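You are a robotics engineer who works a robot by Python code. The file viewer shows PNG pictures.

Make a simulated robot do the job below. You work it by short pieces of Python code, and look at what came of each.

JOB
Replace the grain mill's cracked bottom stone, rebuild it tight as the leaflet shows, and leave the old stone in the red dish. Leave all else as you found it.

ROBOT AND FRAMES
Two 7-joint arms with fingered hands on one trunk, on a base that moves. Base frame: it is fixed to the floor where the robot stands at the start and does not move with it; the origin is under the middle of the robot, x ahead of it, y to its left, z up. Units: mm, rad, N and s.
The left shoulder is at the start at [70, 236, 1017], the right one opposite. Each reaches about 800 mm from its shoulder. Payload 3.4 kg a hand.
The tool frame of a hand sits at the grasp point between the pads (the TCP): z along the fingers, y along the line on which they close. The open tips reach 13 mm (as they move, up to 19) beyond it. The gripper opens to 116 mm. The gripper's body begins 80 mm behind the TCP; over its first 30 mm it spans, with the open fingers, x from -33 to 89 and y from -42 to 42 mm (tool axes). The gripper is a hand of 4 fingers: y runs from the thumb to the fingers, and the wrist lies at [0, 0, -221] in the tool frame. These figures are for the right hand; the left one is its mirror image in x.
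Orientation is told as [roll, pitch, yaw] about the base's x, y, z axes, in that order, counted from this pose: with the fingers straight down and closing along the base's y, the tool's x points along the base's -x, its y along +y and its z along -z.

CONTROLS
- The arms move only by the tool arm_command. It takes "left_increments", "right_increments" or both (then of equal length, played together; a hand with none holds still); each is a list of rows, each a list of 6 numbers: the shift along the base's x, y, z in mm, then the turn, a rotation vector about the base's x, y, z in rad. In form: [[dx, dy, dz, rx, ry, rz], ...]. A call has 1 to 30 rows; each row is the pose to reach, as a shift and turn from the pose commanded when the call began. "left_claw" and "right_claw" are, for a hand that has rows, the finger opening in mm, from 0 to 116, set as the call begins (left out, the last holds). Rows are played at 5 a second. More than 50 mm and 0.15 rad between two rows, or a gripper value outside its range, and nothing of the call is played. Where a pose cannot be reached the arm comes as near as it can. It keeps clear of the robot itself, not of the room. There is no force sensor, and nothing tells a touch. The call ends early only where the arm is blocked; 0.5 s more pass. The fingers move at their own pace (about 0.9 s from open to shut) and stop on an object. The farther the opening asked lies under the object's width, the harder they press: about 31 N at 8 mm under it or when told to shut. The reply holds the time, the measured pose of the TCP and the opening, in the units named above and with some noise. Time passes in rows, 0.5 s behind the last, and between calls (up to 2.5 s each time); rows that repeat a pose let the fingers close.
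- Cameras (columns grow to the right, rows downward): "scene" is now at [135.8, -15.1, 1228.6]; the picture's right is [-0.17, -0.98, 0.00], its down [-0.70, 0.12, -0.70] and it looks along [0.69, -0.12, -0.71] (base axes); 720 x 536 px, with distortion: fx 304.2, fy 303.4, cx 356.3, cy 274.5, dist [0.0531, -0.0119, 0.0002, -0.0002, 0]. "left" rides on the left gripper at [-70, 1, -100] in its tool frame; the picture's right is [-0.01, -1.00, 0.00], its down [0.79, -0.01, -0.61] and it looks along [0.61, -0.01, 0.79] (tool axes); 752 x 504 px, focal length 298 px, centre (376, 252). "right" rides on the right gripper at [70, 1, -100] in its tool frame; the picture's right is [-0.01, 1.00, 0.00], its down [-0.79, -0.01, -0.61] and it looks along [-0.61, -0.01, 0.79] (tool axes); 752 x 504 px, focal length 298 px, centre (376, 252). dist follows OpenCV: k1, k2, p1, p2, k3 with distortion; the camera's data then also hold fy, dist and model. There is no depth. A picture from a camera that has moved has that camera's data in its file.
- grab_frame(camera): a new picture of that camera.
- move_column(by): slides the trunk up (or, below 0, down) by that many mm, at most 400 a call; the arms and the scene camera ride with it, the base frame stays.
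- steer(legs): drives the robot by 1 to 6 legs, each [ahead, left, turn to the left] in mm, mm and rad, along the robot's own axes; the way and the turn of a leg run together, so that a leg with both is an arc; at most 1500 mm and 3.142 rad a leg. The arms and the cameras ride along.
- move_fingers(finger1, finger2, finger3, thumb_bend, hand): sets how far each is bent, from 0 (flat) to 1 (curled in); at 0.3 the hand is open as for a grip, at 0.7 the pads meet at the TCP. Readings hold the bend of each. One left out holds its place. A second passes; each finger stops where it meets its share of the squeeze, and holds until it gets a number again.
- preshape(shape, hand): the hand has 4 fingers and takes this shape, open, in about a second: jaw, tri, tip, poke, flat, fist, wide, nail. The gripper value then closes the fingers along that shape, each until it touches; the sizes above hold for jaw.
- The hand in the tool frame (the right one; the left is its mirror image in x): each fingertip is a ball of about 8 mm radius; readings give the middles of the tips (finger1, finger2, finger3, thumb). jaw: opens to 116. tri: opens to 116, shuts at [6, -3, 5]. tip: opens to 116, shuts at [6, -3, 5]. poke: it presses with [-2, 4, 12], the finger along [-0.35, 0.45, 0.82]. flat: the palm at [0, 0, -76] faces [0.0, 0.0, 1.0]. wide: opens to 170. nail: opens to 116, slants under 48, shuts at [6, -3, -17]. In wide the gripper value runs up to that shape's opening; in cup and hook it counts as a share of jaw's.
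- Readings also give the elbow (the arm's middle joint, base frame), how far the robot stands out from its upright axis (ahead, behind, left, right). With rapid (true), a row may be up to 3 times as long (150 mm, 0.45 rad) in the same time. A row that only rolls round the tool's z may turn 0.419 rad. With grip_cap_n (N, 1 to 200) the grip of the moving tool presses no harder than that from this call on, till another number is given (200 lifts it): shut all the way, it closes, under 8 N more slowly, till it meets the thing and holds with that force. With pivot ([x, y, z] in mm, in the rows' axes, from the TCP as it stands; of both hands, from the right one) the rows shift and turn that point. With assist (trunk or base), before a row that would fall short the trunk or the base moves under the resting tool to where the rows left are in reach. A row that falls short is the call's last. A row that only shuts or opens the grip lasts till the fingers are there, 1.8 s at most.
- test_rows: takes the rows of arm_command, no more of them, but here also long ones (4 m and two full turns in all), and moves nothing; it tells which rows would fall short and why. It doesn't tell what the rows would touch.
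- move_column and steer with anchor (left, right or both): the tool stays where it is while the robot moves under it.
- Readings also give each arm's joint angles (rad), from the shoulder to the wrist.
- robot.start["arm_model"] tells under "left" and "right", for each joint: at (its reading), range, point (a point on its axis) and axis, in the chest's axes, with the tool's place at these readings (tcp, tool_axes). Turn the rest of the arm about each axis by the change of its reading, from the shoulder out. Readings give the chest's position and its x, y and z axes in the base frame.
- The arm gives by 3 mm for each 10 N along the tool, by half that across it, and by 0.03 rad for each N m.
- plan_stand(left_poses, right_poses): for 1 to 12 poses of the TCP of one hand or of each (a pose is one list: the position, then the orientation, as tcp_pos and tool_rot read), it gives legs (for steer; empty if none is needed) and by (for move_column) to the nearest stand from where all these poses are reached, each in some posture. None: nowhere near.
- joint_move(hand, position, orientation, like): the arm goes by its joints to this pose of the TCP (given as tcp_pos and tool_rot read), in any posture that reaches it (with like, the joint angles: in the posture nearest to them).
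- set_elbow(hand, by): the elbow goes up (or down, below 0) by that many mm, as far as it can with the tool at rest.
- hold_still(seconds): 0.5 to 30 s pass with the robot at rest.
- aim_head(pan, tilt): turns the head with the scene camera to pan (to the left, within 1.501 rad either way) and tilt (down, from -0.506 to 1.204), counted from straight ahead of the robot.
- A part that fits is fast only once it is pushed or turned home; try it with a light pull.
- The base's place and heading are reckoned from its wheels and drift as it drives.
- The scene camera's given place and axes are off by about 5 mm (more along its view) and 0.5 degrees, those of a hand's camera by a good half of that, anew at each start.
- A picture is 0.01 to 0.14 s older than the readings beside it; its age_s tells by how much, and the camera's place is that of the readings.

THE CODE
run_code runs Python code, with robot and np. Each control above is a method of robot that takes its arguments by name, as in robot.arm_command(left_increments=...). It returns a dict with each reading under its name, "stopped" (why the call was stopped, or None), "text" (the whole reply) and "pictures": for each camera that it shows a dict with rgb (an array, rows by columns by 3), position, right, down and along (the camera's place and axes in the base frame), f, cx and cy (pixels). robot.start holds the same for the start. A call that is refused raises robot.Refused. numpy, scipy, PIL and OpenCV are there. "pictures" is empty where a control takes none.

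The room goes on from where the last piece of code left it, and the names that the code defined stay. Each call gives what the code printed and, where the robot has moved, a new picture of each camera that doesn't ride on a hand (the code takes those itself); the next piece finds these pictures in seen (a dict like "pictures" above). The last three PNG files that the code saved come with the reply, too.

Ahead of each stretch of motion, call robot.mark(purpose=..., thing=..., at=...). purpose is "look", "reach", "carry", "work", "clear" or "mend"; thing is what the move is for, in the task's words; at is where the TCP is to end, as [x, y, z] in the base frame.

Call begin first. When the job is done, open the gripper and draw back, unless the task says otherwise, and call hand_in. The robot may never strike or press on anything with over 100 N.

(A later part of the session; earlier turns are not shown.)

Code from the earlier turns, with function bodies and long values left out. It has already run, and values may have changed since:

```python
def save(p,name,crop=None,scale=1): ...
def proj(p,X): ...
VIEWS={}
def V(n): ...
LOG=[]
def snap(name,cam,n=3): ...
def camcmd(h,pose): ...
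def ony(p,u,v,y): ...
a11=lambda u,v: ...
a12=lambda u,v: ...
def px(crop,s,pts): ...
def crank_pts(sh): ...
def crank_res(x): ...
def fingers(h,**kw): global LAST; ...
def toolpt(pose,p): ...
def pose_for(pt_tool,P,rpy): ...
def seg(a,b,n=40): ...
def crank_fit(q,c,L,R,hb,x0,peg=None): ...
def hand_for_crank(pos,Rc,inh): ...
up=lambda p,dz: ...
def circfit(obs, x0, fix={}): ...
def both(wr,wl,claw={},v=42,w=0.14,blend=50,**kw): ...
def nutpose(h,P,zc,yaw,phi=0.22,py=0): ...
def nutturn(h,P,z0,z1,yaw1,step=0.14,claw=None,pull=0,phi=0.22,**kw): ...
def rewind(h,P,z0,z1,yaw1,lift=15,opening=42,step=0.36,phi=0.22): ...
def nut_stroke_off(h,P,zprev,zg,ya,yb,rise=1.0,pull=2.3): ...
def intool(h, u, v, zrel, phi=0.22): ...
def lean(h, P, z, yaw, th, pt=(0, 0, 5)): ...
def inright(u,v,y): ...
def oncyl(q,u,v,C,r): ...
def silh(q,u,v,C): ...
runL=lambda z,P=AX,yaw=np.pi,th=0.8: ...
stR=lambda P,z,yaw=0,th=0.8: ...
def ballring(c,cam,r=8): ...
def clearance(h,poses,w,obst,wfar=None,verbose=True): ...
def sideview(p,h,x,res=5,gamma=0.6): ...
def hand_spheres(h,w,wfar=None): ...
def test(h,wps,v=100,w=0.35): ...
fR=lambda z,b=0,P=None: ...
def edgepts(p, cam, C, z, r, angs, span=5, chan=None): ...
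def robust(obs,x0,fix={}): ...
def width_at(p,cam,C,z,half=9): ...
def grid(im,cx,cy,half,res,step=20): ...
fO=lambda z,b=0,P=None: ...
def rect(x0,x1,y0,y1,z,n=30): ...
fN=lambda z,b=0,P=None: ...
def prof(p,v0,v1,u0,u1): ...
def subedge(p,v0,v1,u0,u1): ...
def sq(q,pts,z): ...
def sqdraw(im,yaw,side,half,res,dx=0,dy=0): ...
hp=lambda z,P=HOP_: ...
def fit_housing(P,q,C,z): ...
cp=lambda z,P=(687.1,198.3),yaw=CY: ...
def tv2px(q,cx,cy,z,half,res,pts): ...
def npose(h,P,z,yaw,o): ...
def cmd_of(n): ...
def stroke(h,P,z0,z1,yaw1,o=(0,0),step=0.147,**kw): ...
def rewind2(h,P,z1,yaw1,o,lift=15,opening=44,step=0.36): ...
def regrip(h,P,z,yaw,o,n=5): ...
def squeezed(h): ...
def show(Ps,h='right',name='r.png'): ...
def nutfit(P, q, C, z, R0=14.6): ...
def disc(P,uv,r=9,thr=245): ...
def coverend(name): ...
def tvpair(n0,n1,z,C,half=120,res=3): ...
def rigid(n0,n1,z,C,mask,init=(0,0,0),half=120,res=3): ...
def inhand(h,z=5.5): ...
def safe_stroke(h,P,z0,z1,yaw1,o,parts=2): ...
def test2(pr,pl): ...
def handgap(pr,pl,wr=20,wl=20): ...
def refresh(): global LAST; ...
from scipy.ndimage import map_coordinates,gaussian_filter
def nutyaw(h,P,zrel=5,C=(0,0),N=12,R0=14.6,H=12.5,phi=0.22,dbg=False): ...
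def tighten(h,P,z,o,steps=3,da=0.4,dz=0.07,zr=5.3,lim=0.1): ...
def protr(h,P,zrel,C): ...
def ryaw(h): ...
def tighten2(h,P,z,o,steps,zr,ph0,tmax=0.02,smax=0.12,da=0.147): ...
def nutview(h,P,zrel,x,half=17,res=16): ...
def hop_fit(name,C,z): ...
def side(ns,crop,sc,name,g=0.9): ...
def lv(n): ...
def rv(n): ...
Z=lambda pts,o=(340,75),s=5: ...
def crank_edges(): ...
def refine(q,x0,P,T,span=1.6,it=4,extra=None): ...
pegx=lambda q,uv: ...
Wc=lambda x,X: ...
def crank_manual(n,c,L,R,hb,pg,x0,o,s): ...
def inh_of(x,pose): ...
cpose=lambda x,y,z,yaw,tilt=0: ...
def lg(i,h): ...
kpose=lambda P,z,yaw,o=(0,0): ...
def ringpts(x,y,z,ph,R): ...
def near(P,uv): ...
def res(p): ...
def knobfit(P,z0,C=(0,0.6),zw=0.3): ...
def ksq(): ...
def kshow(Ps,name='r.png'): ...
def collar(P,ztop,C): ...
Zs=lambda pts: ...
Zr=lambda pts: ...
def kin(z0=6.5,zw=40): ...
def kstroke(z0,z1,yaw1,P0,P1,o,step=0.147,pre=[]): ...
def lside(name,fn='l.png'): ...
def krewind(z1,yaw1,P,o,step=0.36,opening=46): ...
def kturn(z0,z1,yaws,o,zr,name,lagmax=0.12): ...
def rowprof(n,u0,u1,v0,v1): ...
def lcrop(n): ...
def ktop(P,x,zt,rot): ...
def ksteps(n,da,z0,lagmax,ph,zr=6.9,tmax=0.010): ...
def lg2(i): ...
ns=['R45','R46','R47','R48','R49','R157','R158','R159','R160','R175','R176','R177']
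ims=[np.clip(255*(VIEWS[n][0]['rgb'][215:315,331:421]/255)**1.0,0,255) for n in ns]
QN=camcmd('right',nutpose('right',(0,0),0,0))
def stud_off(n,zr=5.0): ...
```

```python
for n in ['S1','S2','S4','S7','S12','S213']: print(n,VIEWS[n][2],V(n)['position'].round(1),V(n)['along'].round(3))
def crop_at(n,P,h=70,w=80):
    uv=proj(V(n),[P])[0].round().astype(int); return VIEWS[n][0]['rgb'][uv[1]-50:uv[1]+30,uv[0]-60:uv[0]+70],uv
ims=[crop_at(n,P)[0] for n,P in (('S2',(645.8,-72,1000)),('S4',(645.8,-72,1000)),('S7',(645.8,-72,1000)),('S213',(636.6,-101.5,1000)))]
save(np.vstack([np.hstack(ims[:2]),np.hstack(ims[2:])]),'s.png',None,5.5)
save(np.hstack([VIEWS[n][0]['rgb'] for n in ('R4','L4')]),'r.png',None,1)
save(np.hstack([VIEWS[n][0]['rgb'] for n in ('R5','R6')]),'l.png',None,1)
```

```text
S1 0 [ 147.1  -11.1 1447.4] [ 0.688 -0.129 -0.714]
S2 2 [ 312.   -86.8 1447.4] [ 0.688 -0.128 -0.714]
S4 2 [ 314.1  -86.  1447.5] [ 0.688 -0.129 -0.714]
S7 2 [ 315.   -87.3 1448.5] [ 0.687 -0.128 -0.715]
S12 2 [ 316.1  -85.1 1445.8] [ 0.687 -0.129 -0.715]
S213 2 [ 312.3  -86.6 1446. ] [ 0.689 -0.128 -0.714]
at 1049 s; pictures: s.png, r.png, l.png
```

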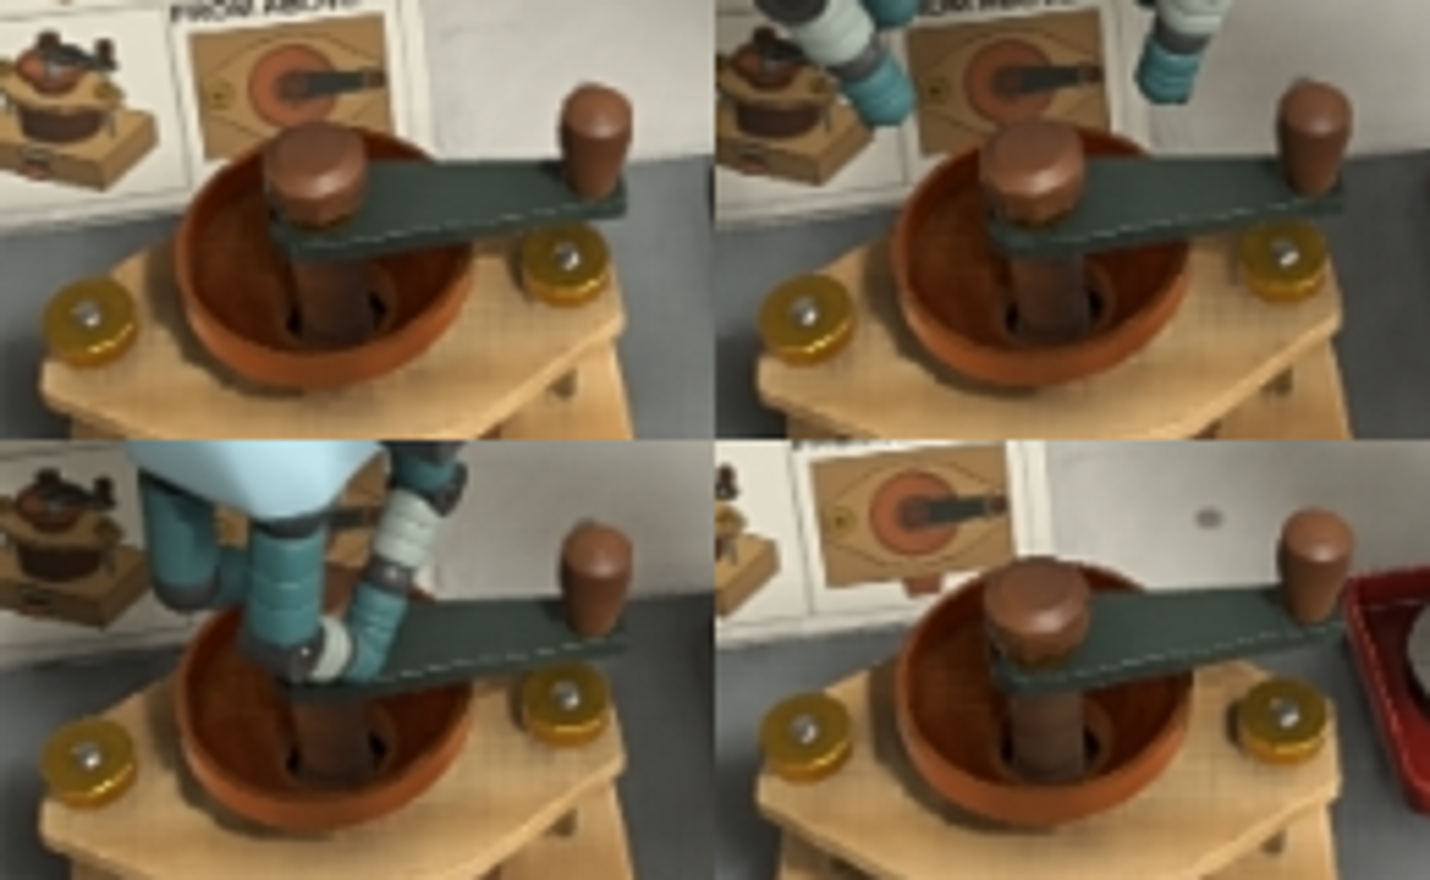

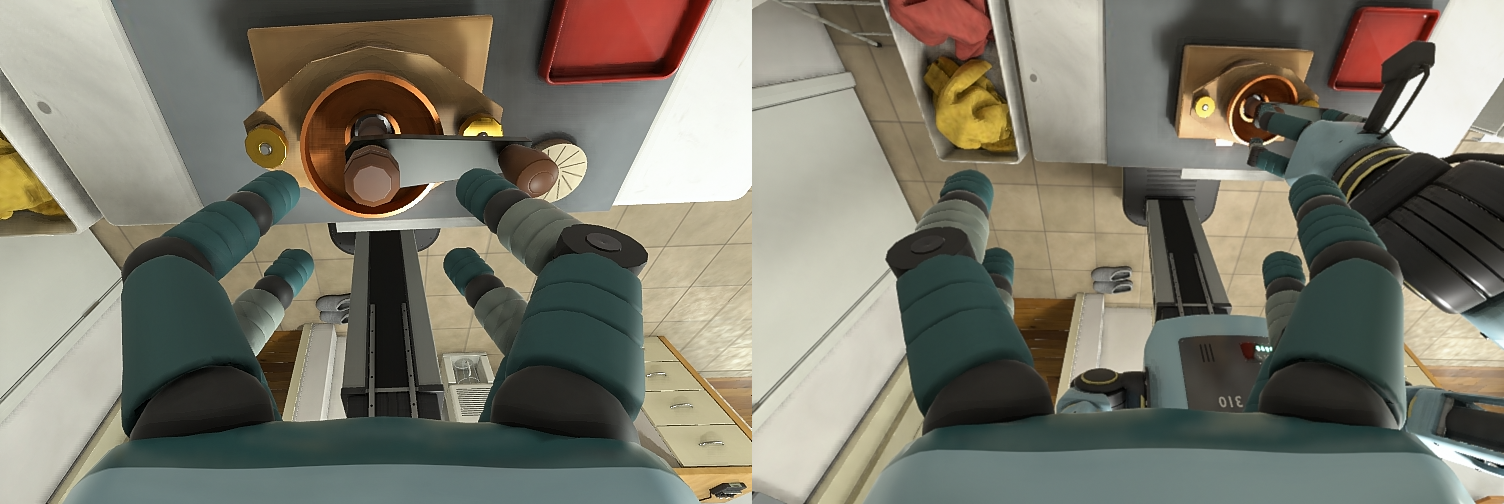

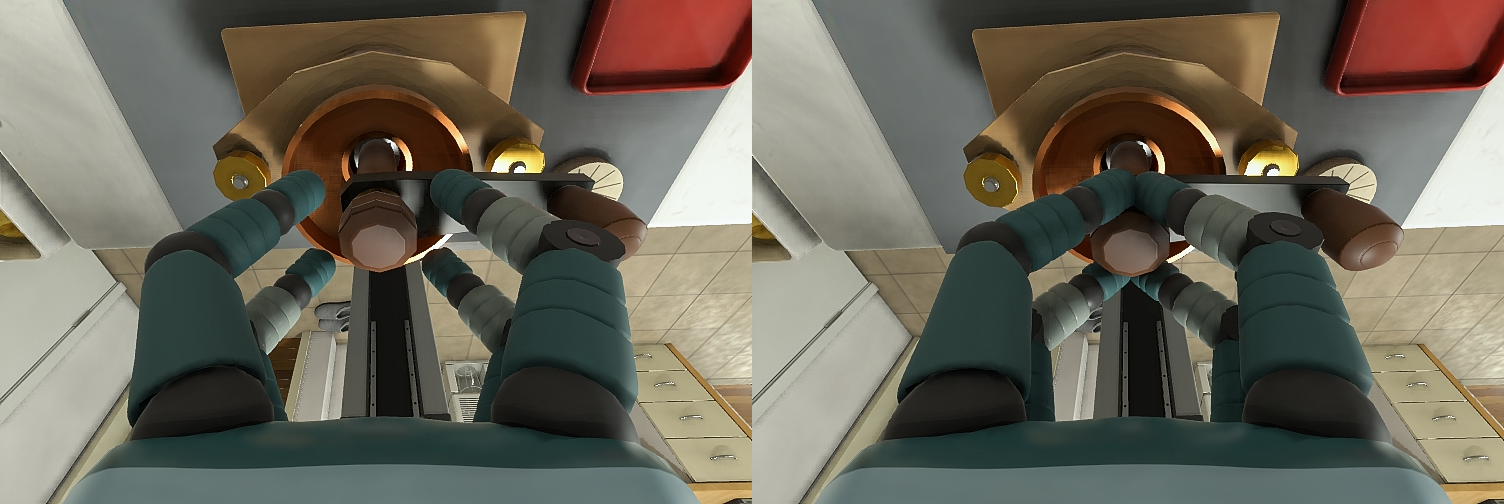

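```python
snap('S214','scene',12)
def heights(n,NLx,NRx,zn,peg):
    q=V(n); P=VIEWS[n][0]; C=[]
    for N in (NLx,NRx):
        f=np.array([N[0],N[1],zn,14.3])
        for _ in range(2):
            E=edgepts(P,q,f[:2],zn,14.3,np.linspace(-1.5,1.5,30),1.8); f=robust([(q,E)],f,{'z':zn,'r':14.3})[0]
        C.append(f[:2])
    M=np.mean(C,0); out={'mid':M.round(1)}
    for nm,z0,r0,ang in (('knob',1060,15.4,1.5),('hopper',1021.3,46.6,None)):
        f=np.array([M[0],M[1],z0,r0])
        angs=np.linspace(-ang,ang,40) if ang else np.r_[np.linspace(0.7,1.7,25)]
        for _ in range(2):
            E=edgepts(P,q,f[:2],f[2],r0,angs,1.8); f=robust([(q,E)],f,{'x':M[0],'r':r0} if ang else {'x':M[0],'y':M[1],'r':r0})[0]
        out[nm]=f
    return out
for n in ('S2','S4'): print(n,heights(n,(647,5.3),(645,-150),995.5,None))
for n in ('S213','S214'): print(n,heights(n,(647.3,-23.9),(627,-178),995.1,None))
```

```text
S2 {'mid': array([646.1, -72.1]), 'knob': array([ 646.07,  -72.5 , 1060.  ,   15.4 ]), 'hopper': array([ 646.07,  -72.09, 1020.6 ,   46.6 ])}
S4 {'mid': array([646.9, -72.2]), 'knob': array([ 646.88,  -72.38, 1060.31,   15.4 ]), 'hopper': array([ 646.88,  -72.16, 1020.72,   46.6 ])}
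S213 {'mid': array([ 638. , -101.4]), 'knob': array([ 638.04, -101.68, 1059.54,   15.4 ]), 'hopper': array([ 638.04, -101.4 , 1019.22,   46.6 ])}
S214 {'mid': array([ 638.1, -101.4]), 'knob': array([ 638.06, -101.67, 1059.53,   15.4 ]), 'hopper': array([ 638.06, -101.4 , 1019.22,   46.6 ])}
at 1049 s; pictures: none, as the robot has not moved
```

Request:
hand_in()

```text
Handed in.
```

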